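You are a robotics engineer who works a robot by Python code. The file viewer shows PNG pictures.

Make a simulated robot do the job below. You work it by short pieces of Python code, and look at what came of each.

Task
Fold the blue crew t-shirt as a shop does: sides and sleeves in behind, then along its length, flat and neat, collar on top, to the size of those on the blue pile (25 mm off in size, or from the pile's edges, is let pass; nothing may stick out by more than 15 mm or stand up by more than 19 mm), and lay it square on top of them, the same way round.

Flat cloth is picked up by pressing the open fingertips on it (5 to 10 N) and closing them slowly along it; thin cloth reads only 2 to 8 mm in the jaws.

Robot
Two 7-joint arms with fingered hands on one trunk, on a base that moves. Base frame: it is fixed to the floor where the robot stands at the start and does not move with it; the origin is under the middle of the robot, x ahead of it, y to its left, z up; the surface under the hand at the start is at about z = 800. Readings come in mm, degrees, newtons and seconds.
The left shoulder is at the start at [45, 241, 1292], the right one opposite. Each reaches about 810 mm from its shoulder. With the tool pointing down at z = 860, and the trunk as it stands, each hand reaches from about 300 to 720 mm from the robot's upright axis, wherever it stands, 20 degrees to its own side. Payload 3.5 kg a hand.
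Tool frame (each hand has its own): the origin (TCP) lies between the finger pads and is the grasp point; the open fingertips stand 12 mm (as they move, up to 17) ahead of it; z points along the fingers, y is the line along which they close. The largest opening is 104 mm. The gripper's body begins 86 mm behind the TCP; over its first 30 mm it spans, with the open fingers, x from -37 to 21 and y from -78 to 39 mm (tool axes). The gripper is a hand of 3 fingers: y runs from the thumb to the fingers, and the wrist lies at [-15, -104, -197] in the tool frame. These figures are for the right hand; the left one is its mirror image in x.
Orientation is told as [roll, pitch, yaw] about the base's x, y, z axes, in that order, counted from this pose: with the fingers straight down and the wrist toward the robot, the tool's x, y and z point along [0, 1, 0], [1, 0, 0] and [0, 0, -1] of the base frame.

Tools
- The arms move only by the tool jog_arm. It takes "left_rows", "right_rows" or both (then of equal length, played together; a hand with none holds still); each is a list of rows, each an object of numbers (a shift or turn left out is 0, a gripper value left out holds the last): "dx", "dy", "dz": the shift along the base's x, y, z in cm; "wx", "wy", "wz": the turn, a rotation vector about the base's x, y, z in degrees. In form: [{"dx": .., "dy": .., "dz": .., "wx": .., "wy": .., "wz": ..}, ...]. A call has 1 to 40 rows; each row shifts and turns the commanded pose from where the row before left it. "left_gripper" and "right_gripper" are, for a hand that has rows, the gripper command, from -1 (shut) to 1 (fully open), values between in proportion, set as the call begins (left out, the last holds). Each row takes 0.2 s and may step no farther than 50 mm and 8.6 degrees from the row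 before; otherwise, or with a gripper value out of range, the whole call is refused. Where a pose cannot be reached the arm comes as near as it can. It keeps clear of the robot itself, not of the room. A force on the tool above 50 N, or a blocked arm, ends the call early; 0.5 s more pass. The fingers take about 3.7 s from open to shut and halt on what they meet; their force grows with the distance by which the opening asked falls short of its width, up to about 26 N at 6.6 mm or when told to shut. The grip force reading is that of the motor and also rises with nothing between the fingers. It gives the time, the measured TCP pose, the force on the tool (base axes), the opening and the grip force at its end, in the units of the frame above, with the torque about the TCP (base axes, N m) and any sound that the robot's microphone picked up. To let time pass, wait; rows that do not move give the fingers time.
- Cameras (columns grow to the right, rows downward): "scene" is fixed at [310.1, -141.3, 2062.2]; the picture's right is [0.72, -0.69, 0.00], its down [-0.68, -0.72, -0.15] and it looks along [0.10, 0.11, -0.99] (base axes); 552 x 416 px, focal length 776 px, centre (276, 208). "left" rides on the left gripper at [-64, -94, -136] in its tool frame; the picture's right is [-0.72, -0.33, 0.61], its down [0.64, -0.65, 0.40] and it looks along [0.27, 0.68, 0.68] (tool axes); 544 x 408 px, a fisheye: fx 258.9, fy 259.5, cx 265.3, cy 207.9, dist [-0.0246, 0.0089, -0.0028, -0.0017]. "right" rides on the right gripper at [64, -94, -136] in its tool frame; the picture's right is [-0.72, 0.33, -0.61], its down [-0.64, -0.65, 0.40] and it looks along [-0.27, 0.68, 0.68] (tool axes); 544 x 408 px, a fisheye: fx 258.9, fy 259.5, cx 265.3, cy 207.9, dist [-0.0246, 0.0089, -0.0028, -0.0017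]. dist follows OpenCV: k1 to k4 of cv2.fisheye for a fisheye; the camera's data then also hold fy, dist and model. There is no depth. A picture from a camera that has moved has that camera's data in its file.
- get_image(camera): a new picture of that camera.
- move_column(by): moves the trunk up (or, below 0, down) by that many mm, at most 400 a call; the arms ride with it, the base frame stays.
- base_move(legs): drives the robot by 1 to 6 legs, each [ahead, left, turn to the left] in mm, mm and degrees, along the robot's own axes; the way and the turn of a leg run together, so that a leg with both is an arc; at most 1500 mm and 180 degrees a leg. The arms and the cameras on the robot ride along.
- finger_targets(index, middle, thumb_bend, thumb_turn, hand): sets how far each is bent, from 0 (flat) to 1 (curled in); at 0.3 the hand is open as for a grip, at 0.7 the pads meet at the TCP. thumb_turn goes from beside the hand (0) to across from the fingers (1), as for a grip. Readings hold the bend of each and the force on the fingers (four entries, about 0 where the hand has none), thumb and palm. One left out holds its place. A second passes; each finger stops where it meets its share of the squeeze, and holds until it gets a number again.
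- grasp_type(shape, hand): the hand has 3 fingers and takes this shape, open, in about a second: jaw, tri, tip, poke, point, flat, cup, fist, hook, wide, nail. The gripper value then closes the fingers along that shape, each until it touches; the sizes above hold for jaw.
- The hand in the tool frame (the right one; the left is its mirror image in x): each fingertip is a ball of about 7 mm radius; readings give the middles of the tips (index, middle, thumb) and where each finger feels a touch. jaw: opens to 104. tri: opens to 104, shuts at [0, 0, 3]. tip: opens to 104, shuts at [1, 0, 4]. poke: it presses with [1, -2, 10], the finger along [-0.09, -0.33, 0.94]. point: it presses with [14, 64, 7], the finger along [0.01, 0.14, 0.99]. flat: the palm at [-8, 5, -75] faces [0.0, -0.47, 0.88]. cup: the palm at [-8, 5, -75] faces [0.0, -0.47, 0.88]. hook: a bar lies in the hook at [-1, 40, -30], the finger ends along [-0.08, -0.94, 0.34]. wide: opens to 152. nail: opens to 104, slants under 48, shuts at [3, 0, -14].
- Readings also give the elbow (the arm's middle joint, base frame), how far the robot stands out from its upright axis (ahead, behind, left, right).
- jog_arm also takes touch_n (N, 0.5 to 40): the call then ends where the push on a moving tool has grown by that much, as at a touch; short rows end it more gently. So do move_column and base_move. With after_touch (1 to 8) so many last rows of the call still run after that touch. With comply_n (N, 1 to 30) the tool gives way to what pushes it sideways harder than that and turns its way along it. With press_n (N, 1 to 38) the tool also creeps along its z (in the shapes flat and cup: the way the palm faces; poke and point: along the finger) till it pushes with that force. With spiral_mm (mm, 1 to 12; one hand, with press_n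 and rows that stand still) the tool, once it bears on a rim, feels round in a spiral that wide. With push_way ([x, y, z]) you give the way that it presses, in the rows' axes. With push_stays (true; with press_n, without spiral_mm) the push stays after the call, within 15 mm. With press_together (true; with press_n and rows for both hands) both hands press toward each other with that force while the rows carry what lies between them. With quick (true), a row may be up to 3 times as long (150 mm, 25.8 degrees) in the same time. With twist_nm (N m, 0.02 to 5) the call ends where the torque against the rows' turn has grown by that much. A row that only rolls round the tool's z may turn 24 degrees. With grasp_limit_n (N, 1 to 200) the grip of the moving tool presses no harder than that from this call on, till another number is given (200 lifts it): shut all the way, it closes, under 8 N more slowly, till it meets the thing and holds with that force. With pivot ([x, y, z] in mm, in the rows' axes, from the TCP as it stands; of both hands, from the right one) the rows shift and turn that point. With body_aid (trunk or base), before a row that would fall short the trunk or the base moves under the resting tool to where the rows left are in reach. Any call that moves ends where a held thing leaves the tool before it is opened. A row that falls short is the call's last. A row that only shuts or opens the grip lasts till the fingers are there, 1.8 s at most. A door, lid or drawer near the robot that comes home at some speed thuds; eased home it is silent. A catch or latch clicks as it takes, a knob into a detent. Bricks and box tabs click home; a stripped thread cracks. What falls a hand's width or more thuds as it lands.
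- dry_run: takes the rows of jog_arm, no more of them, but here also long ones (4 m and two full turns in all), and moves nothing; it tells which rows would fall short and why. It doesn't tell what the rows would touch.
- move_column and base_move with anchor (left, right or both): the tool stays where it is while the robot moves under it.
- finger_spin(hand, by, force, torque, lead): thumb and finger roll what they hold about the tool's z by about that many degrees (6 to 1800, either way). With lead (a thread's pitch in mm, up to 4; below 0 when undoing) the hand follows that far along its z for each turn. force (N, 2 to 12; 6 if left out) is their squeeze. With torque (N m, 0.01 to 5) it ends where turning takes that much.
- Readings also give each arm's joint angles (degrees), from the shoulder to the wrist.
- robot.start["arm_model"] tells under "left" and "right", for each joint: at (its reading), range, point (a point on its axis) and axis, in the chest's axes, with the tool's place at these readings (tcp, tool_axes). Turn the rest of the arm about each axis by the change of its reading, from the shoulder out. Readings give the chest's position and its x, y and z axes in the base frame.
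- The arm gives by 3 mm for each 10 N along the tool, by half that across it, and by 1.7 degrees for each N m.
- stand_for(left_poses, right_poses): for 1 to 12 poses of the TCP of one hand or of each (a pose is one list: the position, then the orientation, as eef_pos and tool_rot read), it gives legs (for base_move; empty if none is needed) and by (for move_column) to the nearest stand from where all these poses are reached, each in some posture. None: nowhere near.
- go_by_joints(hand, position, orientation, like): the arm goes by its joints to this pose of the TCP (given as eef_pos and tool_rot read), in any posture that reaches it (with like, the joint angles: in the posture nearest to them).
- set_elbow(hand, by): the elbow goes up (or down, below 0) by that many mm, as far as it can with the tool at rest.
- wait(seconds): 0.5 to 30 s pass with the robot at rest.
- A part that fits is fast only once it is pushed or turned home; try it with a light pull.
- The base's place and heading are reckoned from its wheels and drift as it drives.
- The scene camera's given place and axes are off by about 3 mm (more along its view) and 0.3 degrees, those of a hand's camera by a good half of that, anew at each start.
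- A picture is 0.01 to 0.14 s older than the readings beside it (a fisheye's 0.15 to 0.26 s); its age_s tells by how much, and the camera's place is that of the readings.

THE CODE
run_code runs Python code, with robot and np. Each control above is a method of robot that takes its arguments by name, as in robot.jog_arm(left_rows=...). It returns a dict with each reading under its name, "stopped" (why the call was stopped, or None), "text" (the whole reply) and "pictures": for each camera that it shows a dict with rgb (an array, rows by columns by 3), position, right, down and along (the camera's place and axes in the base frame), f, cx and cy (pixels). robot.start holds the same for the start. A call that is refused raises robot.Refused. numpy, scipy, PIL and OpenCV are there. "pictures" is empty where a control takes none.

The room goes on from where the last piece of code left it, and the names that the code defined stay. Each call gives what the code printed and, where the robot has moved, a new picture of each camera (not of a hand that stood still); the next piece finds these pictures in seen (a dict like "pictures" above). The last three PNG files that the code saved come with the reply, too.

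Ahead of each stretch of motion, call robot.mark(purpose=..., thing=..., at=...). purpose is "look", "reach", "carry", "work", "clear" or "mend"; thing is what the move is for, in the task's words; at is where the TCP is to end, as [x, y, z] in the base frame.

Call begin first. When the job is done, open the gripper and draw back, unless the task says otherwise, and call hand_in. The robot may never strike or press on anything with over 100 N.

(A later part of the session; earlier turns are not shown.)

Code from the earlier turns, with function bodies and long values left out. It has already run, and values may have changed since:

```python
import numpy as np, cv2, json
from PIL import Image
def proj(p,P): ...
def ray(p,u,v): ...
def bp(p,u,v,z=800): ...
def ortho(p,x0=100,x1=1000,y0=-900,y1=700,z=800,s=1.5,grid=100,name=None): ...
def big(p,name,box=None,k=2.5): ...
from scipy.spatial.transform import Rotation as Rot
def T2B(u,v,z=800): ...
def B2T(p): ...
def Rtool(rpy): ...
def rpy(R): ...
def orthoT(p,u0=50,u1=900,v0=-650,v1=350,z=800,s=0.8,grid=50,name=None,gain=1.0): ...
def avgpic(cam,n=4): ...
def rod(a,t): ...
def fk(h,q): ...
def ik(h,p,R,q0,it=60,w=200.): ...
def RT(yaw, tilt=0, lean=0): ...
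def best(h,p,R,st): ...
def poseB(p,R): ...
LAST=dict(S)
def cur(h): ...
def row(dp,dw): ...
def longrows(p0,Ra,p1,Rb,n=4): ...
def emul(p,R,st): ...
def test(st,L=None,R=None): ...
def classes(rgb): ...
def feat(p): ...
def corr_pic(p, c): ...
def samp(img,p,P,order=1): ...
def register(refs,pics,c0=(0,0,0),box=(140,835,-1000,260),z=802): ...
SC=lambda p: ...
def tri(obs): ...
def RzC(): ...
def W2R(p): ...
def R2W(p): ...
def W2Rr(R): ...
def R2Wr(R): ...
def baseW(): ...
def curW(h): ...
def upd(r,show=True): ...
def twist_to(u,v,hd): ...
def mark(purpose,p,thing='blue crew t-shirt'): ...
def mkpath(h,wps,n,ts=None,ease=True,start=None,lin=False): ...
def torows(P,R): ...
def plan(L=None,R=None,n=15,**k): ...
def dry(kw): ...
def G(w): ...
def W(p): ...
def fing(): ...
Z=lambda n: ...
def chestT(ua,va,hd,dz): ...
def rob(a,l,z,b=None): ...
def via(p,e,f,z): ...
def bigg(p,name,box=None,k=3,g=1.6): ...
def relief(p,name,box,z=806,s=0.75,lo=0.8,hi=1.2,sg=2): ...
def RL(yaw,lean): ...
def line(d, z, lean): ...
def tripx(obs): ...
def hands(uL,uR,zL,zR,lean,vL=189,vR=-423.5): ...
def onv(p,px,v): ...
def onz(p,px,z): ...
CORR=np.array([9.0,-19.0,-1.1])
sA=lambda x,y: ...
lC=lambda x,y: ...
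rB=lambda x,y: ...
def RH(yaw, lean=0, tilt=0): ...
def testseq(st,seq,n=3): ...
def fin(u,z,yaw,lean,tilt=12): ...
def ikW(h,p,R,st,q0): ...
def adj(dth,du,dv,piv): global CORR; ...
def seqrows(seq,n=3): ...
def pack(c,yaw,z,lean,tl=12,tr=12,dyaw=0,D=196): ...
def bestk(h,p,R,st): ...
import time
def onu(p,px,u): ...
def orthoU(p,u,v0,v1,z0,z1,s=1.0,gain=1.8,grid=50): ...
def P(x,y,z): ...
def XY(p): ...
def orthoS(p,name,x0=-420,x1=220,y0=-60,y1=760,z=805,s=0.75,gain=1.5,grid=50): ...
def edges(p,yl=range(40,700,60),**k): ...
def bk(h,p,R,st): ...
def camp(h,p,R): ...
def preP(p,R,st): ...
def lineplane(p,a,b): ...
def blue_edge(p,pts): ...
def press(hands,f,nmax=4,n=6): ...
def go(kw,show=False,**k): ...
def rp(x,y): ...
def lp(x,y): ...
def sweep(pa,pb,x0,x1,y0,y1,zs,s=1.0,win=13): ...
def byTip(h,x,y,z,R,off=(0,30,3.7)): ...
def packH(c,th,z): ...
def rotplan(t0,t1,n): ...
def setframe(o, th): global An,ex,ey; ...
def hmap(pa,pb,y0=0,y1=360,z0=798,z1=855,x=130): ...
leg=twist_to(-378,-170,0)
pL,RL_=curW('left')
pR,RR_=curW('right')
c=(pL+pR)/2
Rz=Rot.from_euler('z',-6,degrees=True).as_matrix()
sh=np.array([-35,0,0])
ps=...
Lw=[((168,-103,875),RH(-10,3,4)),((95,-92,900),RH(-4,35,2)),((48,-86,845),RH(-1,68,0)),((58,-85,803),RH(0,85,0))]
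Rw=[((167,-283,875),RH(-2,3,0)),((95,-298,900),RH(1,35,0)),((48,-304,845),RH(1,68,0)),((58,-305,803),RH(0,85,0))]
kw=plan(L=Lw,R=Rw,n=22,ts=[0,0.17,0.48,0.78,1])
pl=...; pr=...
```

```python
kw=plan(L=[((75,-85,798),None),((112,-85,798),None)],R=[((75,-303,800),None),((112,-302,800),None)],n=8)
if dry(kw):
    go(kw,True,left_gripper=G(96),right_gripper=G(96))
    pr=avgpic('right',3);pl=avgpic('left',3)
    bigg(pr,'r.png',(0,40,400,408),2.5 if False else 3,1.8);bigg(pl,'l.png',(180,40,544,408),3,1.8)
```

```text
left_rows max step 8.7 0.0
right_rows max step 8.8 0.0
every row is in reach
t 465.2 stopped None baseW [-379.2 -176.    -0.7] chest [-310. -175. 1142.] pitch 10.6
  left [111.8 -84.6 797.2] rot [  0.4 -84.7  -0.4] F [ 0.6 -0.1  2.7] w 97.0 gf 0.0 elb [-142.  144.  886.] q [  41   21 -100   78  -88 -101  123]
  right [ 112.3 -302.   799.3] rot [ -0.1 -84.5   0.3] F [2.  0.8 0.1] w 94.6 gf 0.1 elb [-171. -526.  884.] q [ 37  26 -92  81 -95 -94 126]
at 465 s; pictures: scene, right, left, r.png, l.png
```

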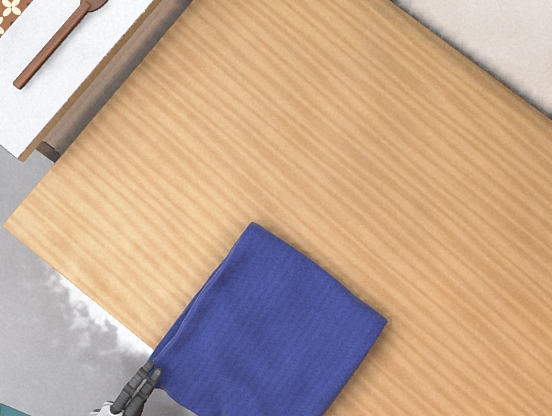

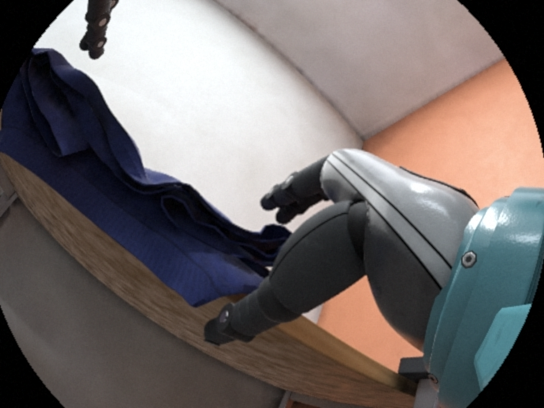

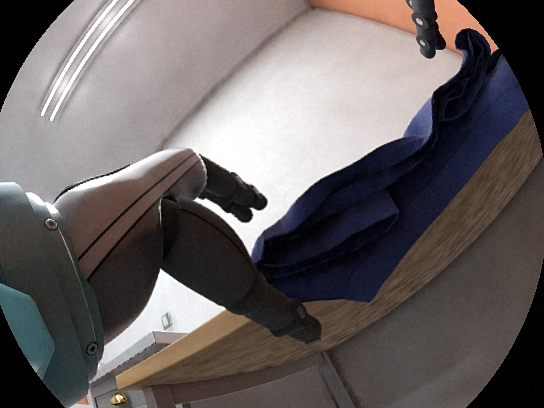

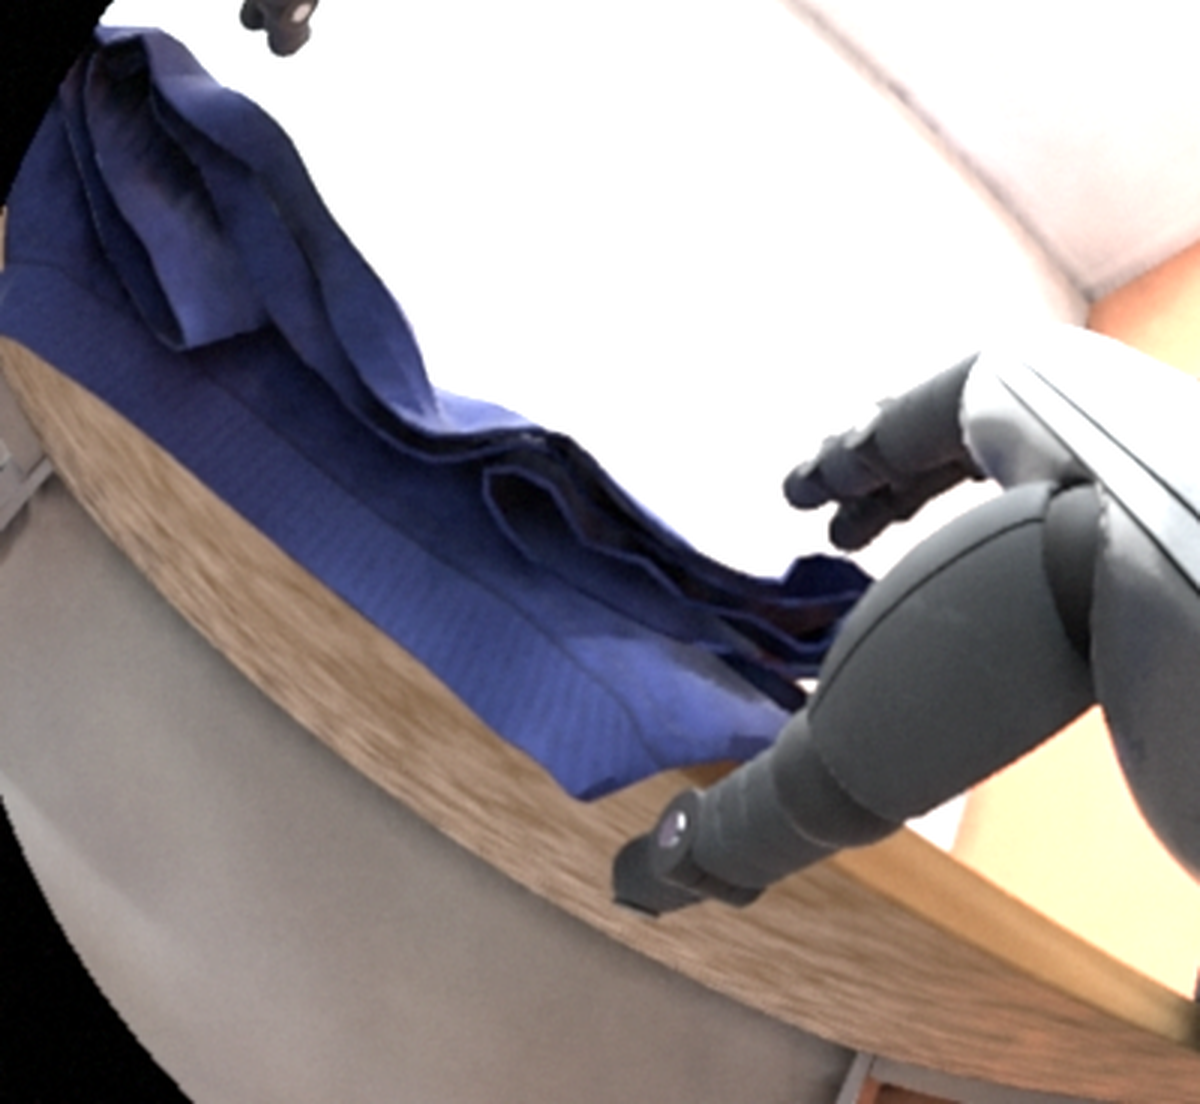

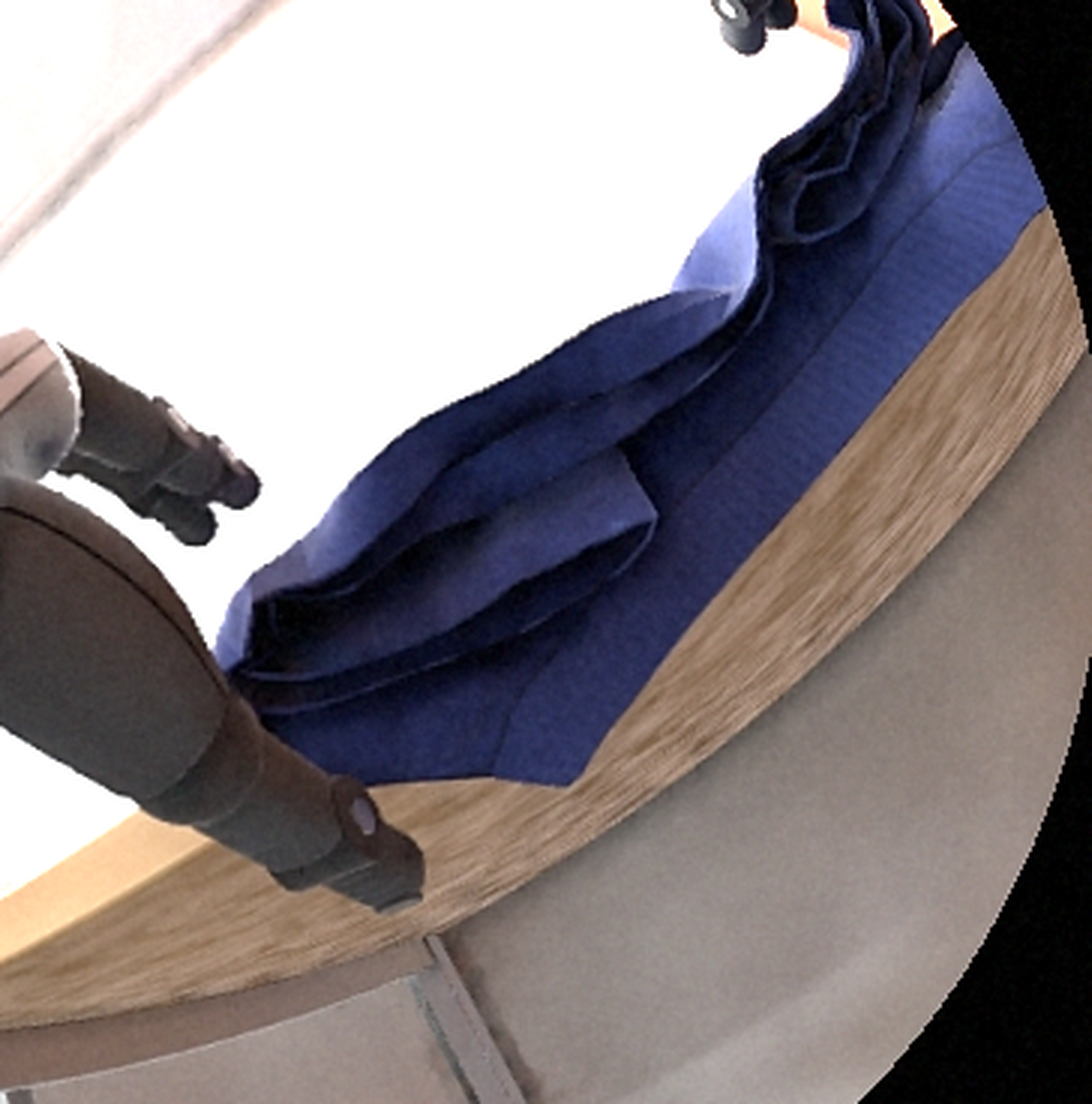

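```python
kw=plan(L=[((113,-85,804),None)],R=[((113,-302,804),None)],n=16)
go(kw,left_gripper=-1,right_gripper=-1)
go(dict(left_rows=Z(5),right_rows=Z(5)),True)
fing()
pr=avgpic('right',3);pl=avgpic('left',3)
bigg(pr,'r.png',(0,40,400,408),3,2.0);bigg(pl,'l.png',(180,40,544,408),3,2.0)
```

```text
left_rows max step 0.5 0.0
right_rows max step 0.3 0.0
t 473.8 stopped None baseW [-379.2 -176.    -0.7] chest [-311. -175. 1142.] pitch 10.6
  left [112.3 -84.1 805.6] rot [  0.8 -84.9  -0.7] F [-1.   0.2  6.1] w 0.0 gf 25.9 elb [-141.  149.  888.] q [  42   22 -100   80  -88 -100  122]
  right [ 111.5 -302.1  803.4] rot [ -0.2 -84.5   0.3] F [-0.6  0.6  1.3] w 0.0 gf 26.3 elb [-171. -529.  885.] q [ 37  27 -91  82 -95 -94 125]
  left tips [[-7.0, 7.7, 5.0], [8.1, 7.3, 6.1], [-0.7, -10.6, 3.5]] ff [0.1, 0.1, 0.0, 0.0, 0.1, 0.1] {'left_touch': [None, None, [-4.1, -42.6, 12.0]]}
  right tips [[7.4, 5.7, 5.4], [-6.7, 6.6, 5.8], [1.3, -12.9, 4.3]] ff [0.1, 0.0, 0.0, 0.1, 0.0, 0.0] {}
at 478 s; pictures: scene, right, left, r.png, l.png
```

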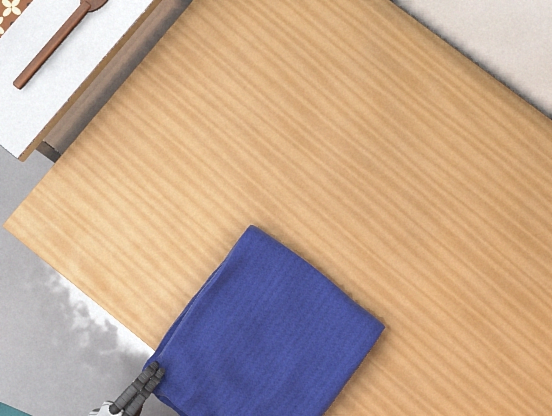

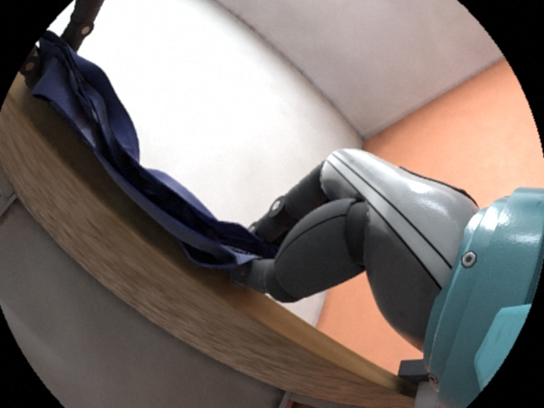

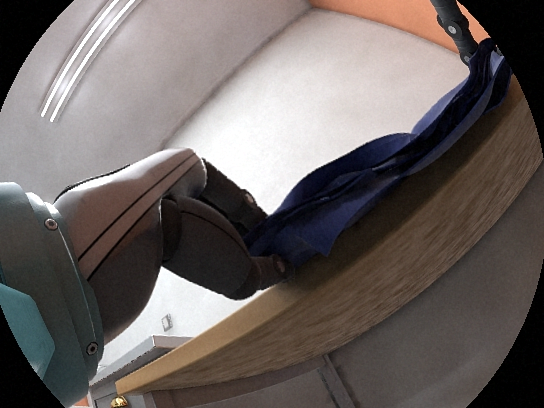

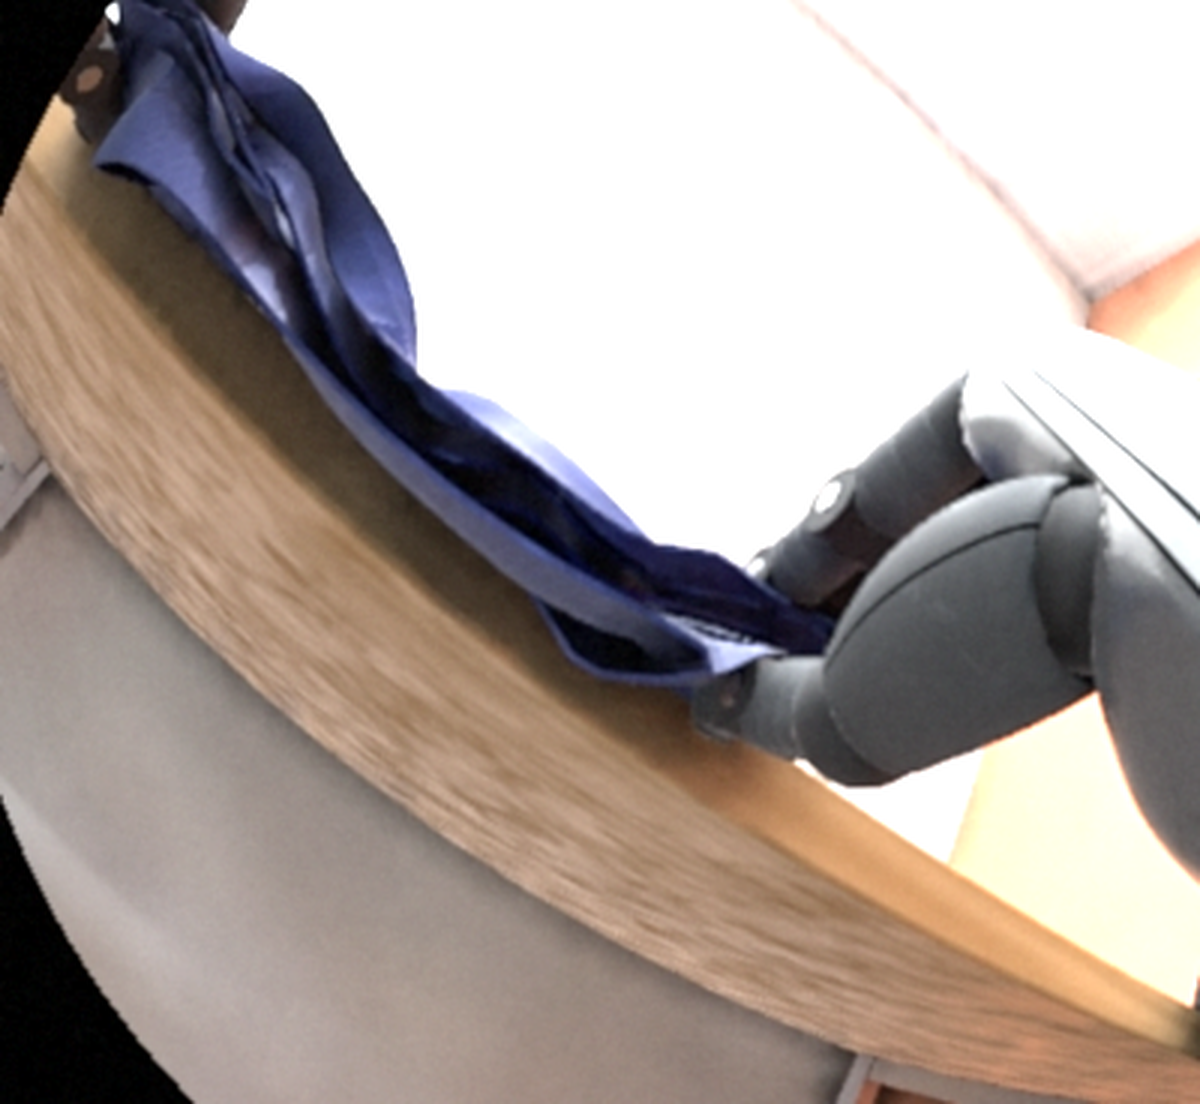

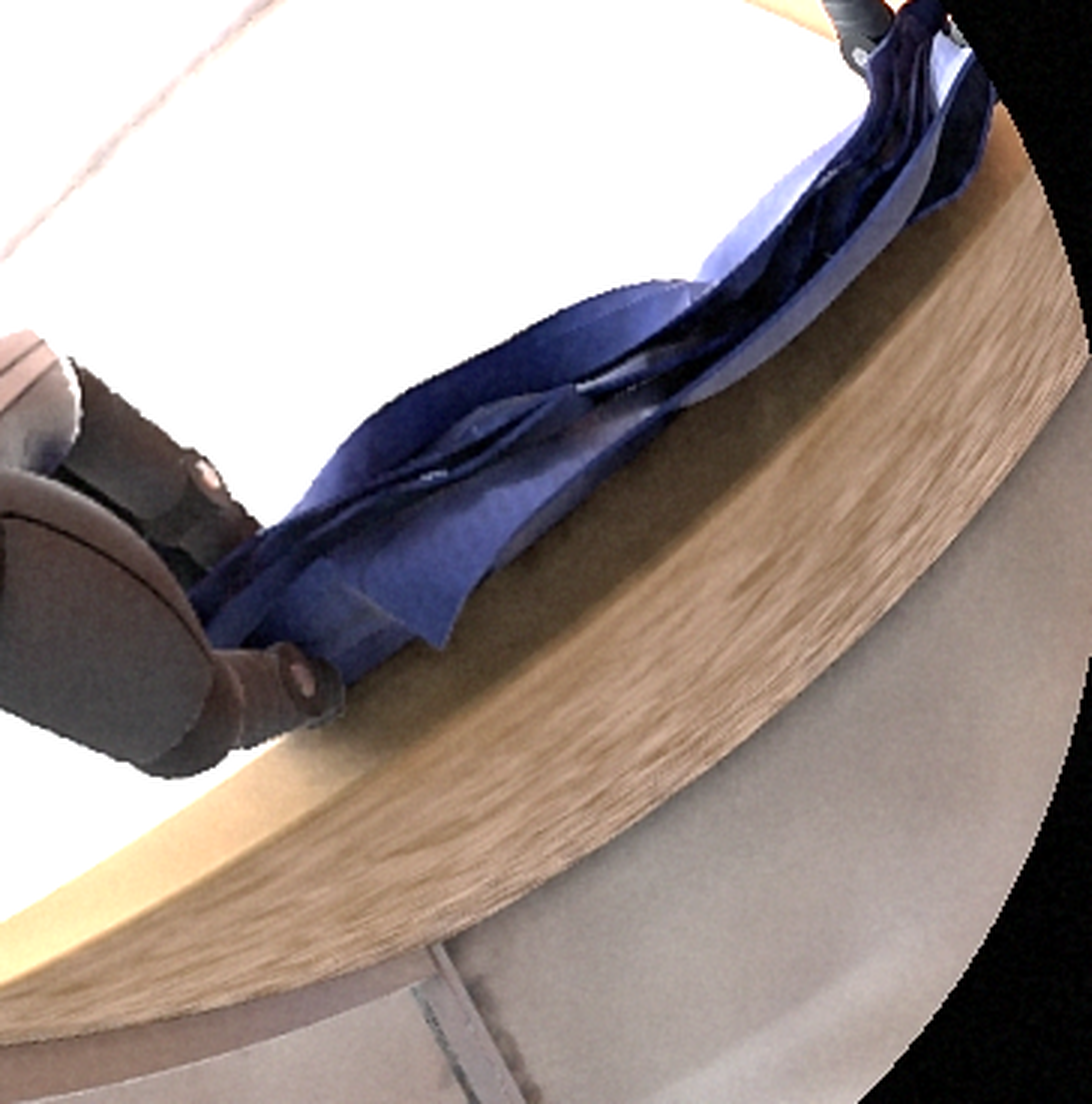

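```python
def bk2(h,p,R,st):
    qs=[np.array([100,0,-100,80,60,-60,70.]),np.array([130,20,-80,100,70,-90,60.])]
    b=(None,1e9)
    for q in qs:
        s=ikW(h,p,R,st,q)
        if s[1]<b[1]: b=s
        if b[1]<0.5:break
    return b
opts=sorted([(y,l,t) for y in (0,-10,-20,-30) for l in (-10,0,10,20,30) for t in (0,8,16,24)],key=lambda a:a[0]**2*0.6+(a[1]+10)**2*0.4+a[2]**2)
def bestori(h,p,st):
    for o in opts:
        if bk2(h,p,RH(*o),st)[1]<0.5: return o
t0=time.time()
for st in [(35,-340,-36,-150),(35,-340,-36,-250),(35,-340,-45,-250),(35,-340,-45,-150)]:
    print(st,'touch',bestori('left',(292,-790,1140),st),bestori('right',(292,-1008,1140),st),'end',bestori('left',(556,-790,888),st),bestori('right',(556,-1008,888),st),round(time.time()-t0))
```

```text
(35, -340, -36, -150) touch (-10, -10, 24) (0, -10, 0) end (-10, 0, 8) (0, 20, 16) 2
(35, -340, -36, -250) touch (-20, -10, 24) (0, -10, 0) end (0, -10, 8) (0, 10, 8) 4
(35, -340, -45, -250) touch (-10, -10, 16) (0, 0, 0) end (0, -10, 0) (-10, 20, 8) 5
(35, -340, -45, -150) touch (-10, -10, 8) (0, -10, 0) end (0, 0, 0) None 8
at 478 s; pictures: none, as the robot has not moved
```

```python
import inspect, time
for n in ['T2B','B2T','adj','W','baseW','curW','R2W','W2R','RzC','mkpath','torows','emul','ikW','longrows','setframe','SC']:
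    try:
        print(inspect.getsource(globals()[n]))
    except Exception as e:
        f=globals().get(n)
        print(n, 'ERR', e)
print(CORR)
print('baseW',baseW())
for h in ('left','right'):
    p,R=curW(h);print(h,p.round(1),rpy(R).round(1),LAST[h+'_gripper_width'],LAST[h+'_grasp_force'],np.round(LAST[h+'_joint angles']))
ps=avgpic('scene',2);pl=avgpic('left',2);pr=avgpic('right',2)
bigg(ps,'s.png',None,2,1.0);bigg(pl,'l.png',None,2,1.4);bigg(pr,'r.png',None,2,1.4)
```

```text
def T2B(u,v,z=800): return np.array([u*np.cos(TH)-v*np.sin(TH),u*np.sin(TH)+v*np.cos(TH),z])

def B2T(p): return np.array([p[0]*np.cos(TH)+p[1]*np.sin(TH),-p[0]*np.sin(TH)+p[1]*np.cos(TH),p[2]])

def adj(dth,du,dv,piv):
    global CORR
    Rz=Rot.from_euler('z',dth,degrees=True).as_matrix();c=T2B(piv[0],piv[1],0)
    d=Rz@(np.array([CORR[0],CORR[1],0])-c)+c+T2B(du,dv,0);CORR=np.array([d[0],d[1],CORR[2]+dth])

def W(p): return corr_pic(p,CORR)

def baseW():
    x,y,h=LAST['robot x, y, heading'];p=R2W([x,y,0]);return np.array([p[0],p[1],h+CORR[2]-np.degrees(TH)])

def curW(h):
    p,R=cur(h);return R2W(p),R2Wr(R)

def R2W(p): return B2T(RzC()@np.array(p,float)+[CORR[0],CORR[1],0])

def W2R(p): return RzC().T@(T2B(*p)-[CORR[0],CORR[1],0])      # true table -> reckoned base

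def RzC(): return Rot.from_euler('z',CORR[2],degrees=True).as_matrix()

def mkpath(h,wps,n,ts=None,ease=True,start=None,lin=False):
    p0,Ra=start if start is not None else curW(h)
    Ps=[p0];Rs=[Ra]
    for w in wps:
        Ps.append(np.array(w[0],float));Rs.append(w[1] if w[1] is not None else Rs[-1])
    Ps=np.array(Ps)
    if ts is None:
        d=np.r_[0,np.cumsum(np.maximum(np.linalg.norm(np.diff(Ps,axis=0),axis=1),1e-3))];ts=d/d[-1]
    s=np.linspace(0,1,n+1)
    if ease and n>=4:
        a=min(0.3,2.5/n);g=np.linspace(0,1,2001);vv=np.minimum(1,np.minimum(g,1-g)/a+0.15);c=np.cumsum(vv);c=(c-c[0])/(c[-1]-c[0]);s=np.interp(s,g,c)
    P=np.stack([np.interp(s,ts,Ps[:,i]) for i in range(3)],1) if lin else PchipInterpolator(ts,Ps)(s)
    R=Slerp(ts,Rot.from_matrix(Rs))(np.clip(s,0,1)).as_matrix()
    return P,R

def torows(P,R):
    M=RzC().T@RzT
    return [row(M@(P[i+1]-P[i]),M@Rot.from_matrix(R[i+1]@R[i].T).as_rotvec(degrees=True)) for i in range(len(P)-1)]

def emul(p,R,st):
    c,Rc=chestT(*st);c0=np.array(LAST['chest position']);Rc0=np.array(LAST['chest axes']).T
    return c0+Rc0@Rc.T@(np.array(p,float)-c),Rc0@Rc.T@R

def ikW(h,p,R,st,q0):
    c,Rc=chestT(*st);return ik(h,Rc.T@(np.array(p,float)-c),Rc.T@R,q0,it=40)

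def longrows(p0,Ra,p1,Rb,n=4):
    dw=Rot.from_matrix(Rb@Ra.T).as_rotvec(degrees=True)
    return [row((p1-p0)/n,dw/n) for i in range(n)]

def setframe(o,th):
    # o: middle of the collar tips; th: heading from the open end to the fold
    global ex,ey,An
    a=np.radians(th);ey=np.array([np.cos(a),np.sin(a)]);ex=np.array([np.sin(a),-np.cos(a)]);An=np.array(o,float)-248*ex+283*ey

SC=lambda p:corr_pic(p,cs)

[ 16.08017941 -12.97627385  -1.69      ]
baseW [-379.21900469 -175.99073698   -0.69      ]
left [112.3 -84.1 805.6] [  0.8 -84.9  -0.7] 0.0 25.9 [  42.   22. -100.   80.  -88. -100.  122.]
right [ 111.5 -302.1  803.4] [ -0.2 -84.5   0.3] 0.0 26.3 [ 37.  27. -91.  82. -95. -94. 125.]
at 479 s; pictures: s.png, l.png, r.png
```

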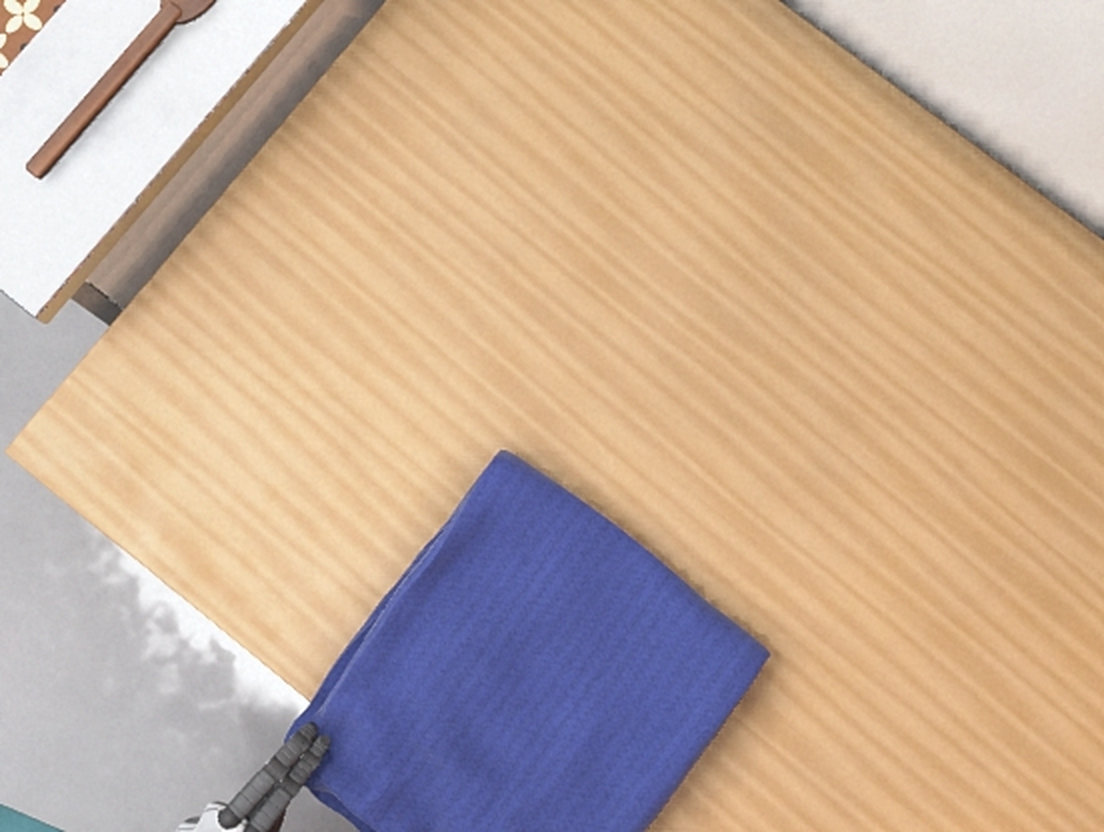

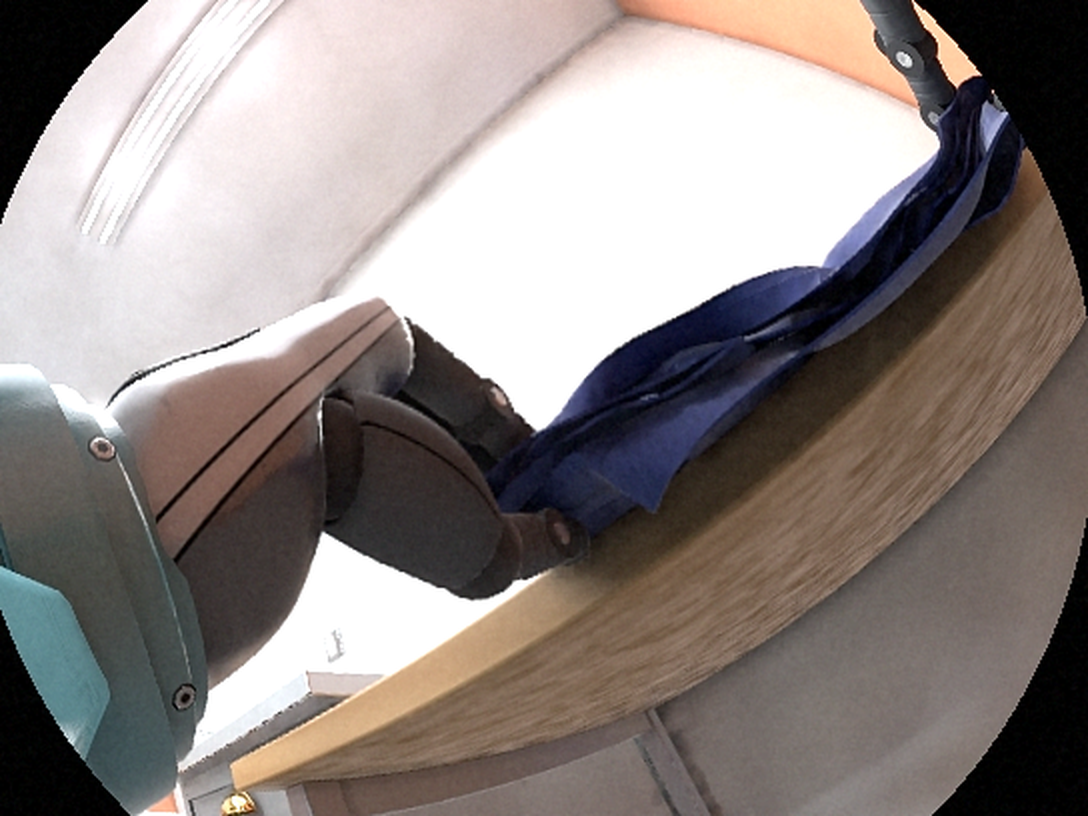

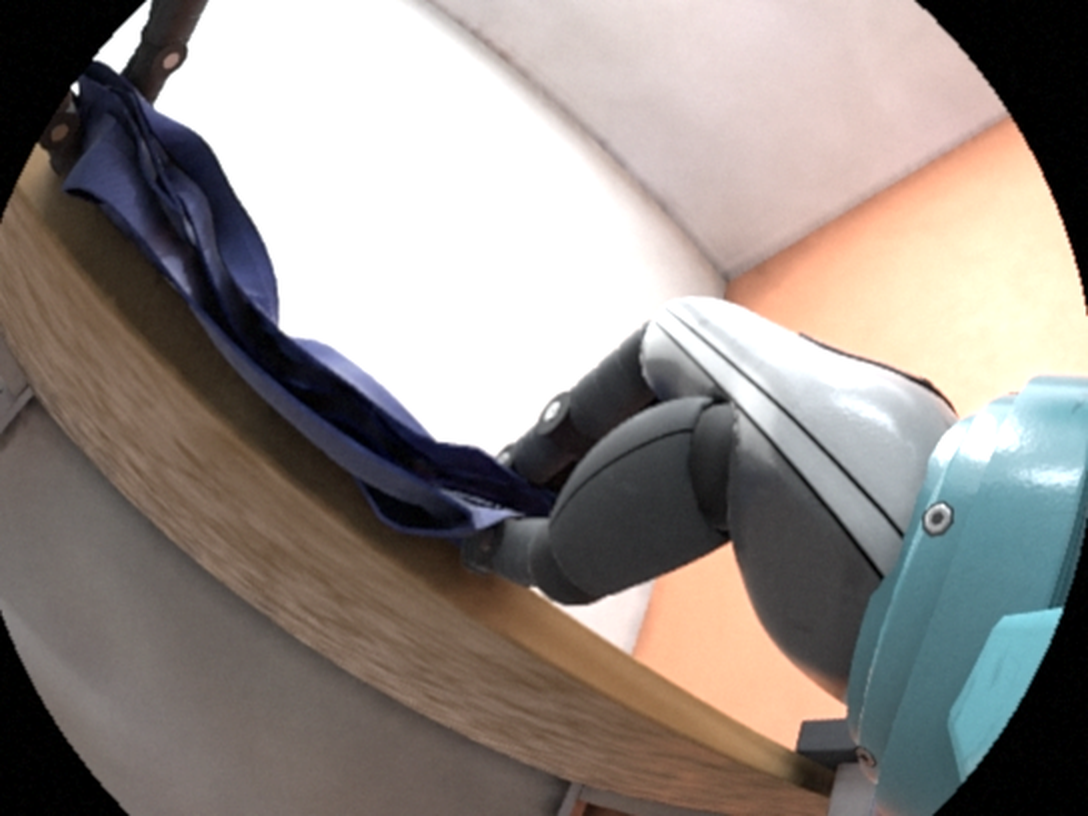

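```python
L=[((125,-84,870),RH(0,72,0)),((155,-84,965),RH(0,50,0)),((215,-84,1195),RH(0,20,0))]
R=[((125,-302,870),RH(0,72,0)),((155,-302,965),RH(0,50,0)),((215,-302,1195),RH(0,20,0))]
kw=plan(L=L,R=R,n=22)
if dry(kw):
    mark('carry',(215,-193,1195))
    r=go(kw,True)
    ps=avgpic('scene',2);pl=avgpic('left',2);pr=avgpic('right',2)
    bigg(ps,'s.png',None,2,1.0);bigg(pl,'l.png',None,2,1.4);bigg(pr,'r.png',None,2,1.4)
```

```text
left_rows max step 20.0 4.4
right_rows max step 20.1 4.4
every row is in reach
t 484.2 stopped None baseW [-379.2 -176.1   -0.7] chest [-310. -175. 1141.] pitch 10.7
  left [ 216.3  -84.9 1193.2] rot [ -0.4 -19.9  -0.2] F [ 0.8  0.4 -1.1] w 0.0 gf 25.7 elb [   7.  131. 1152.] q [ 100   17  -46  100   36 -109   51]
  right [ 216.6 -302.3 1194.9] rot [ -0.2 -20.3   0.3] F [ 0.2  0.4 -1. ] w 0.0 gf 25.8 elb [  -3. -504. 1143.] q [  98   20  -43  102   36 -108   47]
at 485 s; pictures: scene, right, left, s.png, l.png, r.png
```

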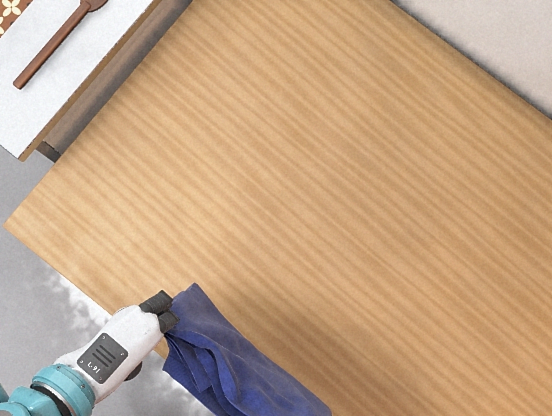

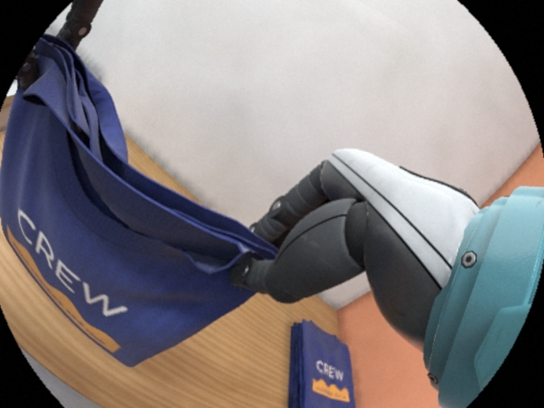

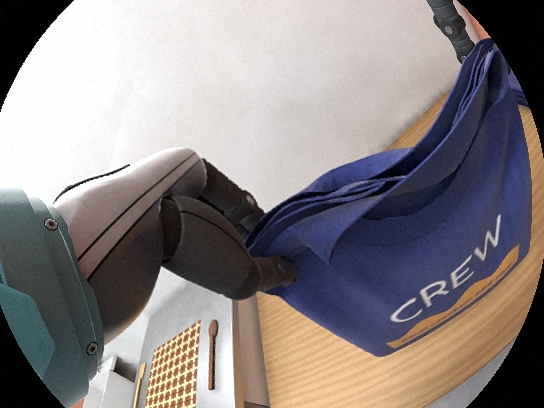

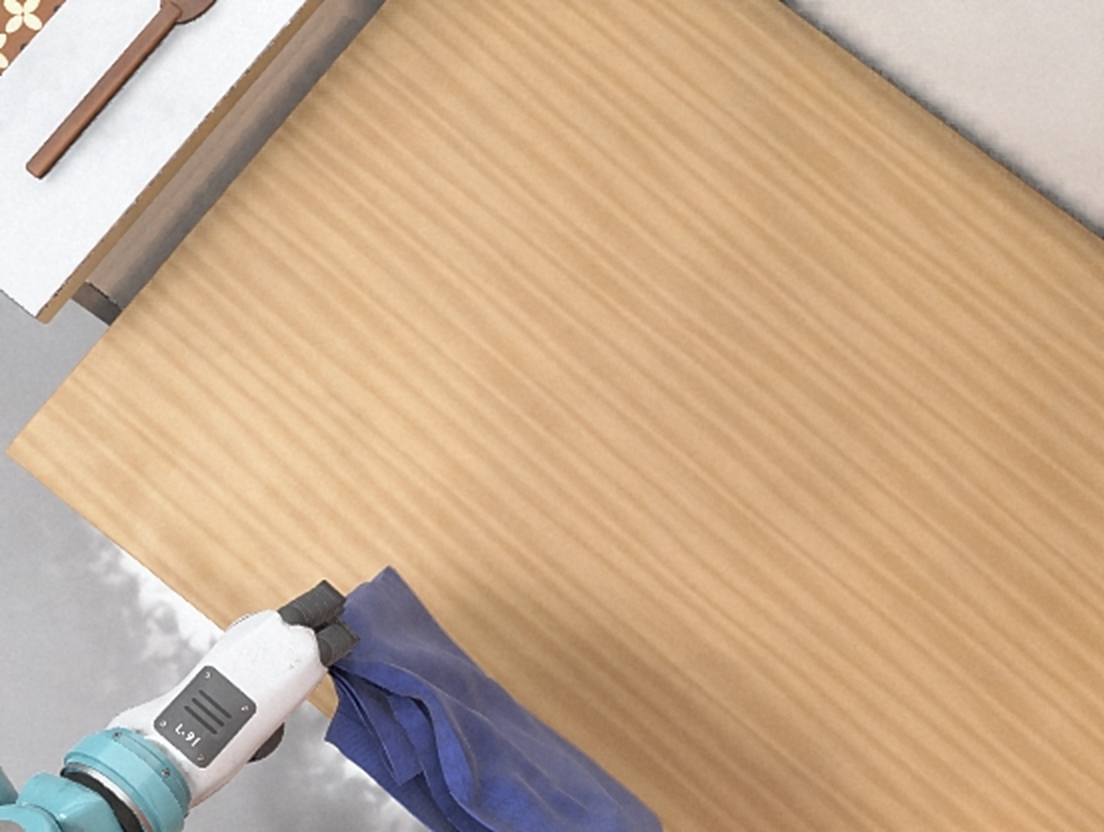

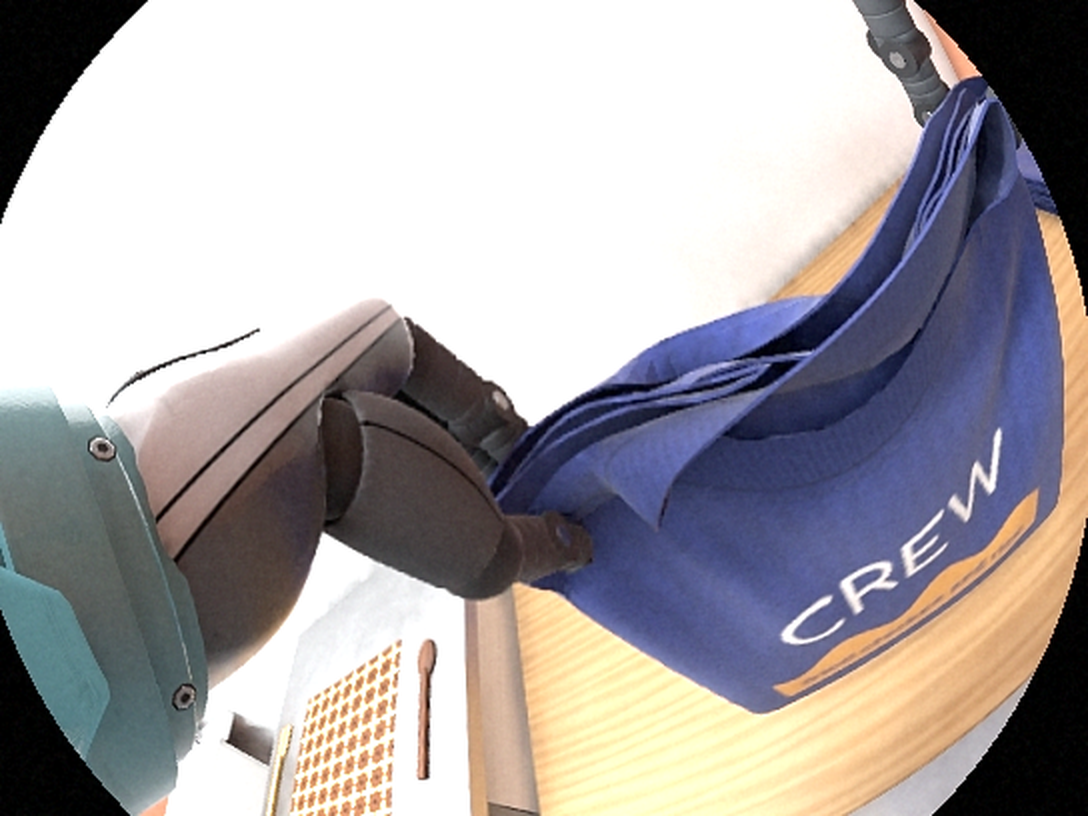

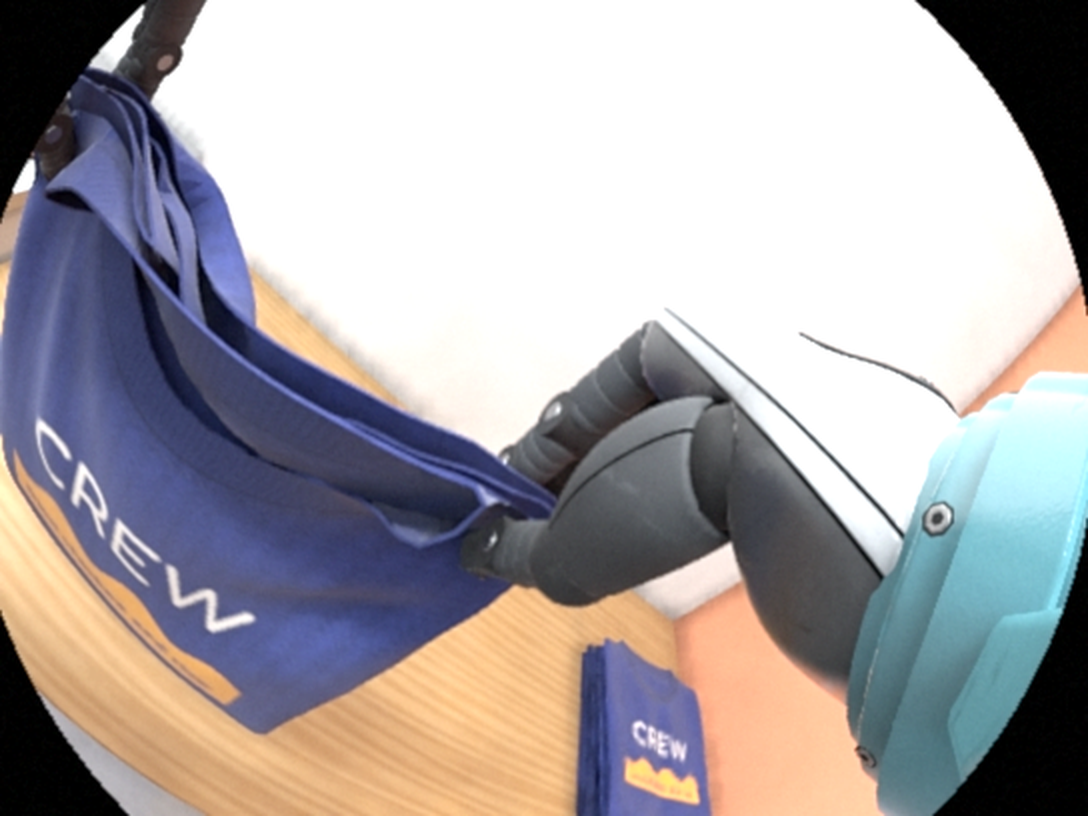

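```python
pl=avgpic('left',4);pr=avgpic('right',4)
wl,wr=W(pl),W(pr)
print('tipL',tripx([(wl,(330,263.5)),(wr,(24,97.5))]))
print('tipR',tripx([(wl,(506,95)),(wr,(208,273))]))
print('creaseL',tripx([(wl,(382,356)),(wr,(1,225))]))
print('creaseR',tripx([(wl,(529,252)),(wr,(131,366))]))
a=orthoU(wl,240,-380,0,860,1300,0.7,1.3);b=orthoU(wr,240,-380,0,860,1300,0.7,1.3)
Image.fromarray(np.hstack([a,b])).save('a.png')
orthoT(wr,150,850,-1100,-600,853,0.8,50,'b.png',1.3)
```

```text
tipL (array([ 175.4, -120.9, 1196.4]), [array([1.1, 1.5]), array([ 1.1, -1.2])])
tipR (array([ 181.7, -276. , 1190.5]), [array([0.3, 0.3]), array([ 0.2, -0.3])])
creaseL (array([205.7, -68.9, 975.3]), [array([-0.1, -0.1]), array([-0.1,  0.1])])
creaseR (array([ 200.4, -320.3,  914.5]), [array([-0.4, -0.5]), array([-0.3,  0.5])])
at 485 s; pictures: a.png, b.png
```

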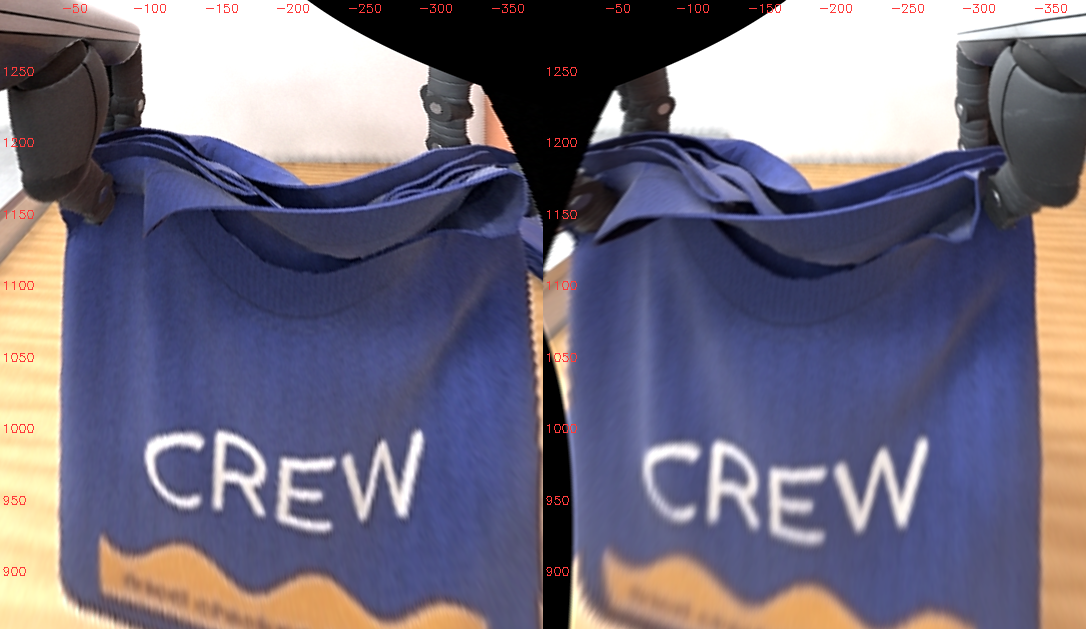

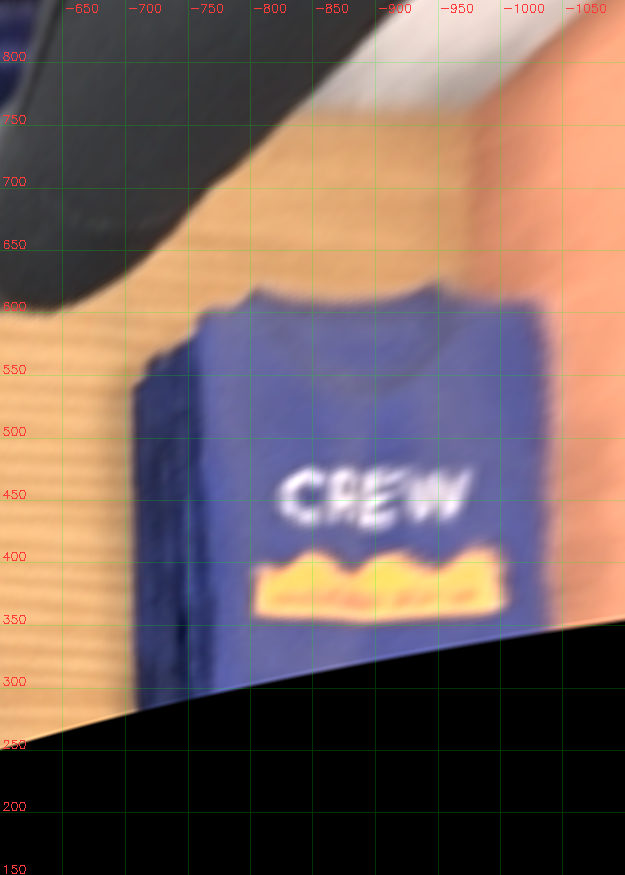

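```python
names=[k for k,v in list(globals().items()) if isinstance(v,dict) and 'rgb' in v and 'position' in v]
print(len(names),names)
th=[]
for n in names:
    im=cv2.resize(globals()[n]['rgb'],(272,204),interpolation=cv2.INTER_AREA).copy();cv2.putText(im,n,(4,16),0,0.6,(255,0,0),2);th.append(im)
while len(th)%6: th.append(np.zeros_like(th[0]))
rows_=[np.hstack(th[i:i+6]) for i in range(0,len(th),6)]
k=(len(rows_)+2)//3
for j in range(3):
    if rows_[j*k:(j+1)*k]: Image.fromarray(np.vstack(rows_[j*k:(j+1)*k])).save(f'c{j}.png')
print(robot.start.get('stands out'),robot.start.get('chest position'))
```

```text
60 ['sc0', 'L1c', 'R1c', 'L2', 'R2', 'sc2', 'L3', 'R3', 'L4', 'R4', 'pl', 'pr', 'L5', 'R5', 'sc5', 'sc6', 'sc7', 'L7', 'R7', 'sc8', 'L8', 'R8', 'L9', 'R9', 'sc9', 'scA', 'LA', 'RA', 'scB', 'LB', 'RB', 'scC', 'LC', 'RC', 'scD', 'LD', 'RD', 'scE', 'LE', 'RE', 'LF', 'RF', 'scF', 'LG', 'RG', 'scG', 'scH', 'LH', 'RH_', 'scI', 'RI', 'LI', 'scJ', 'RJ', 'ps', 'p0', 'pr0', 'pl0', 'wl', 'wr']
[520.0, 240.0, 410.0, 350.0] [24.6, -0.0, 1293.2]
at 485 s; pictures: c0.png, c1.png, c2.png
```

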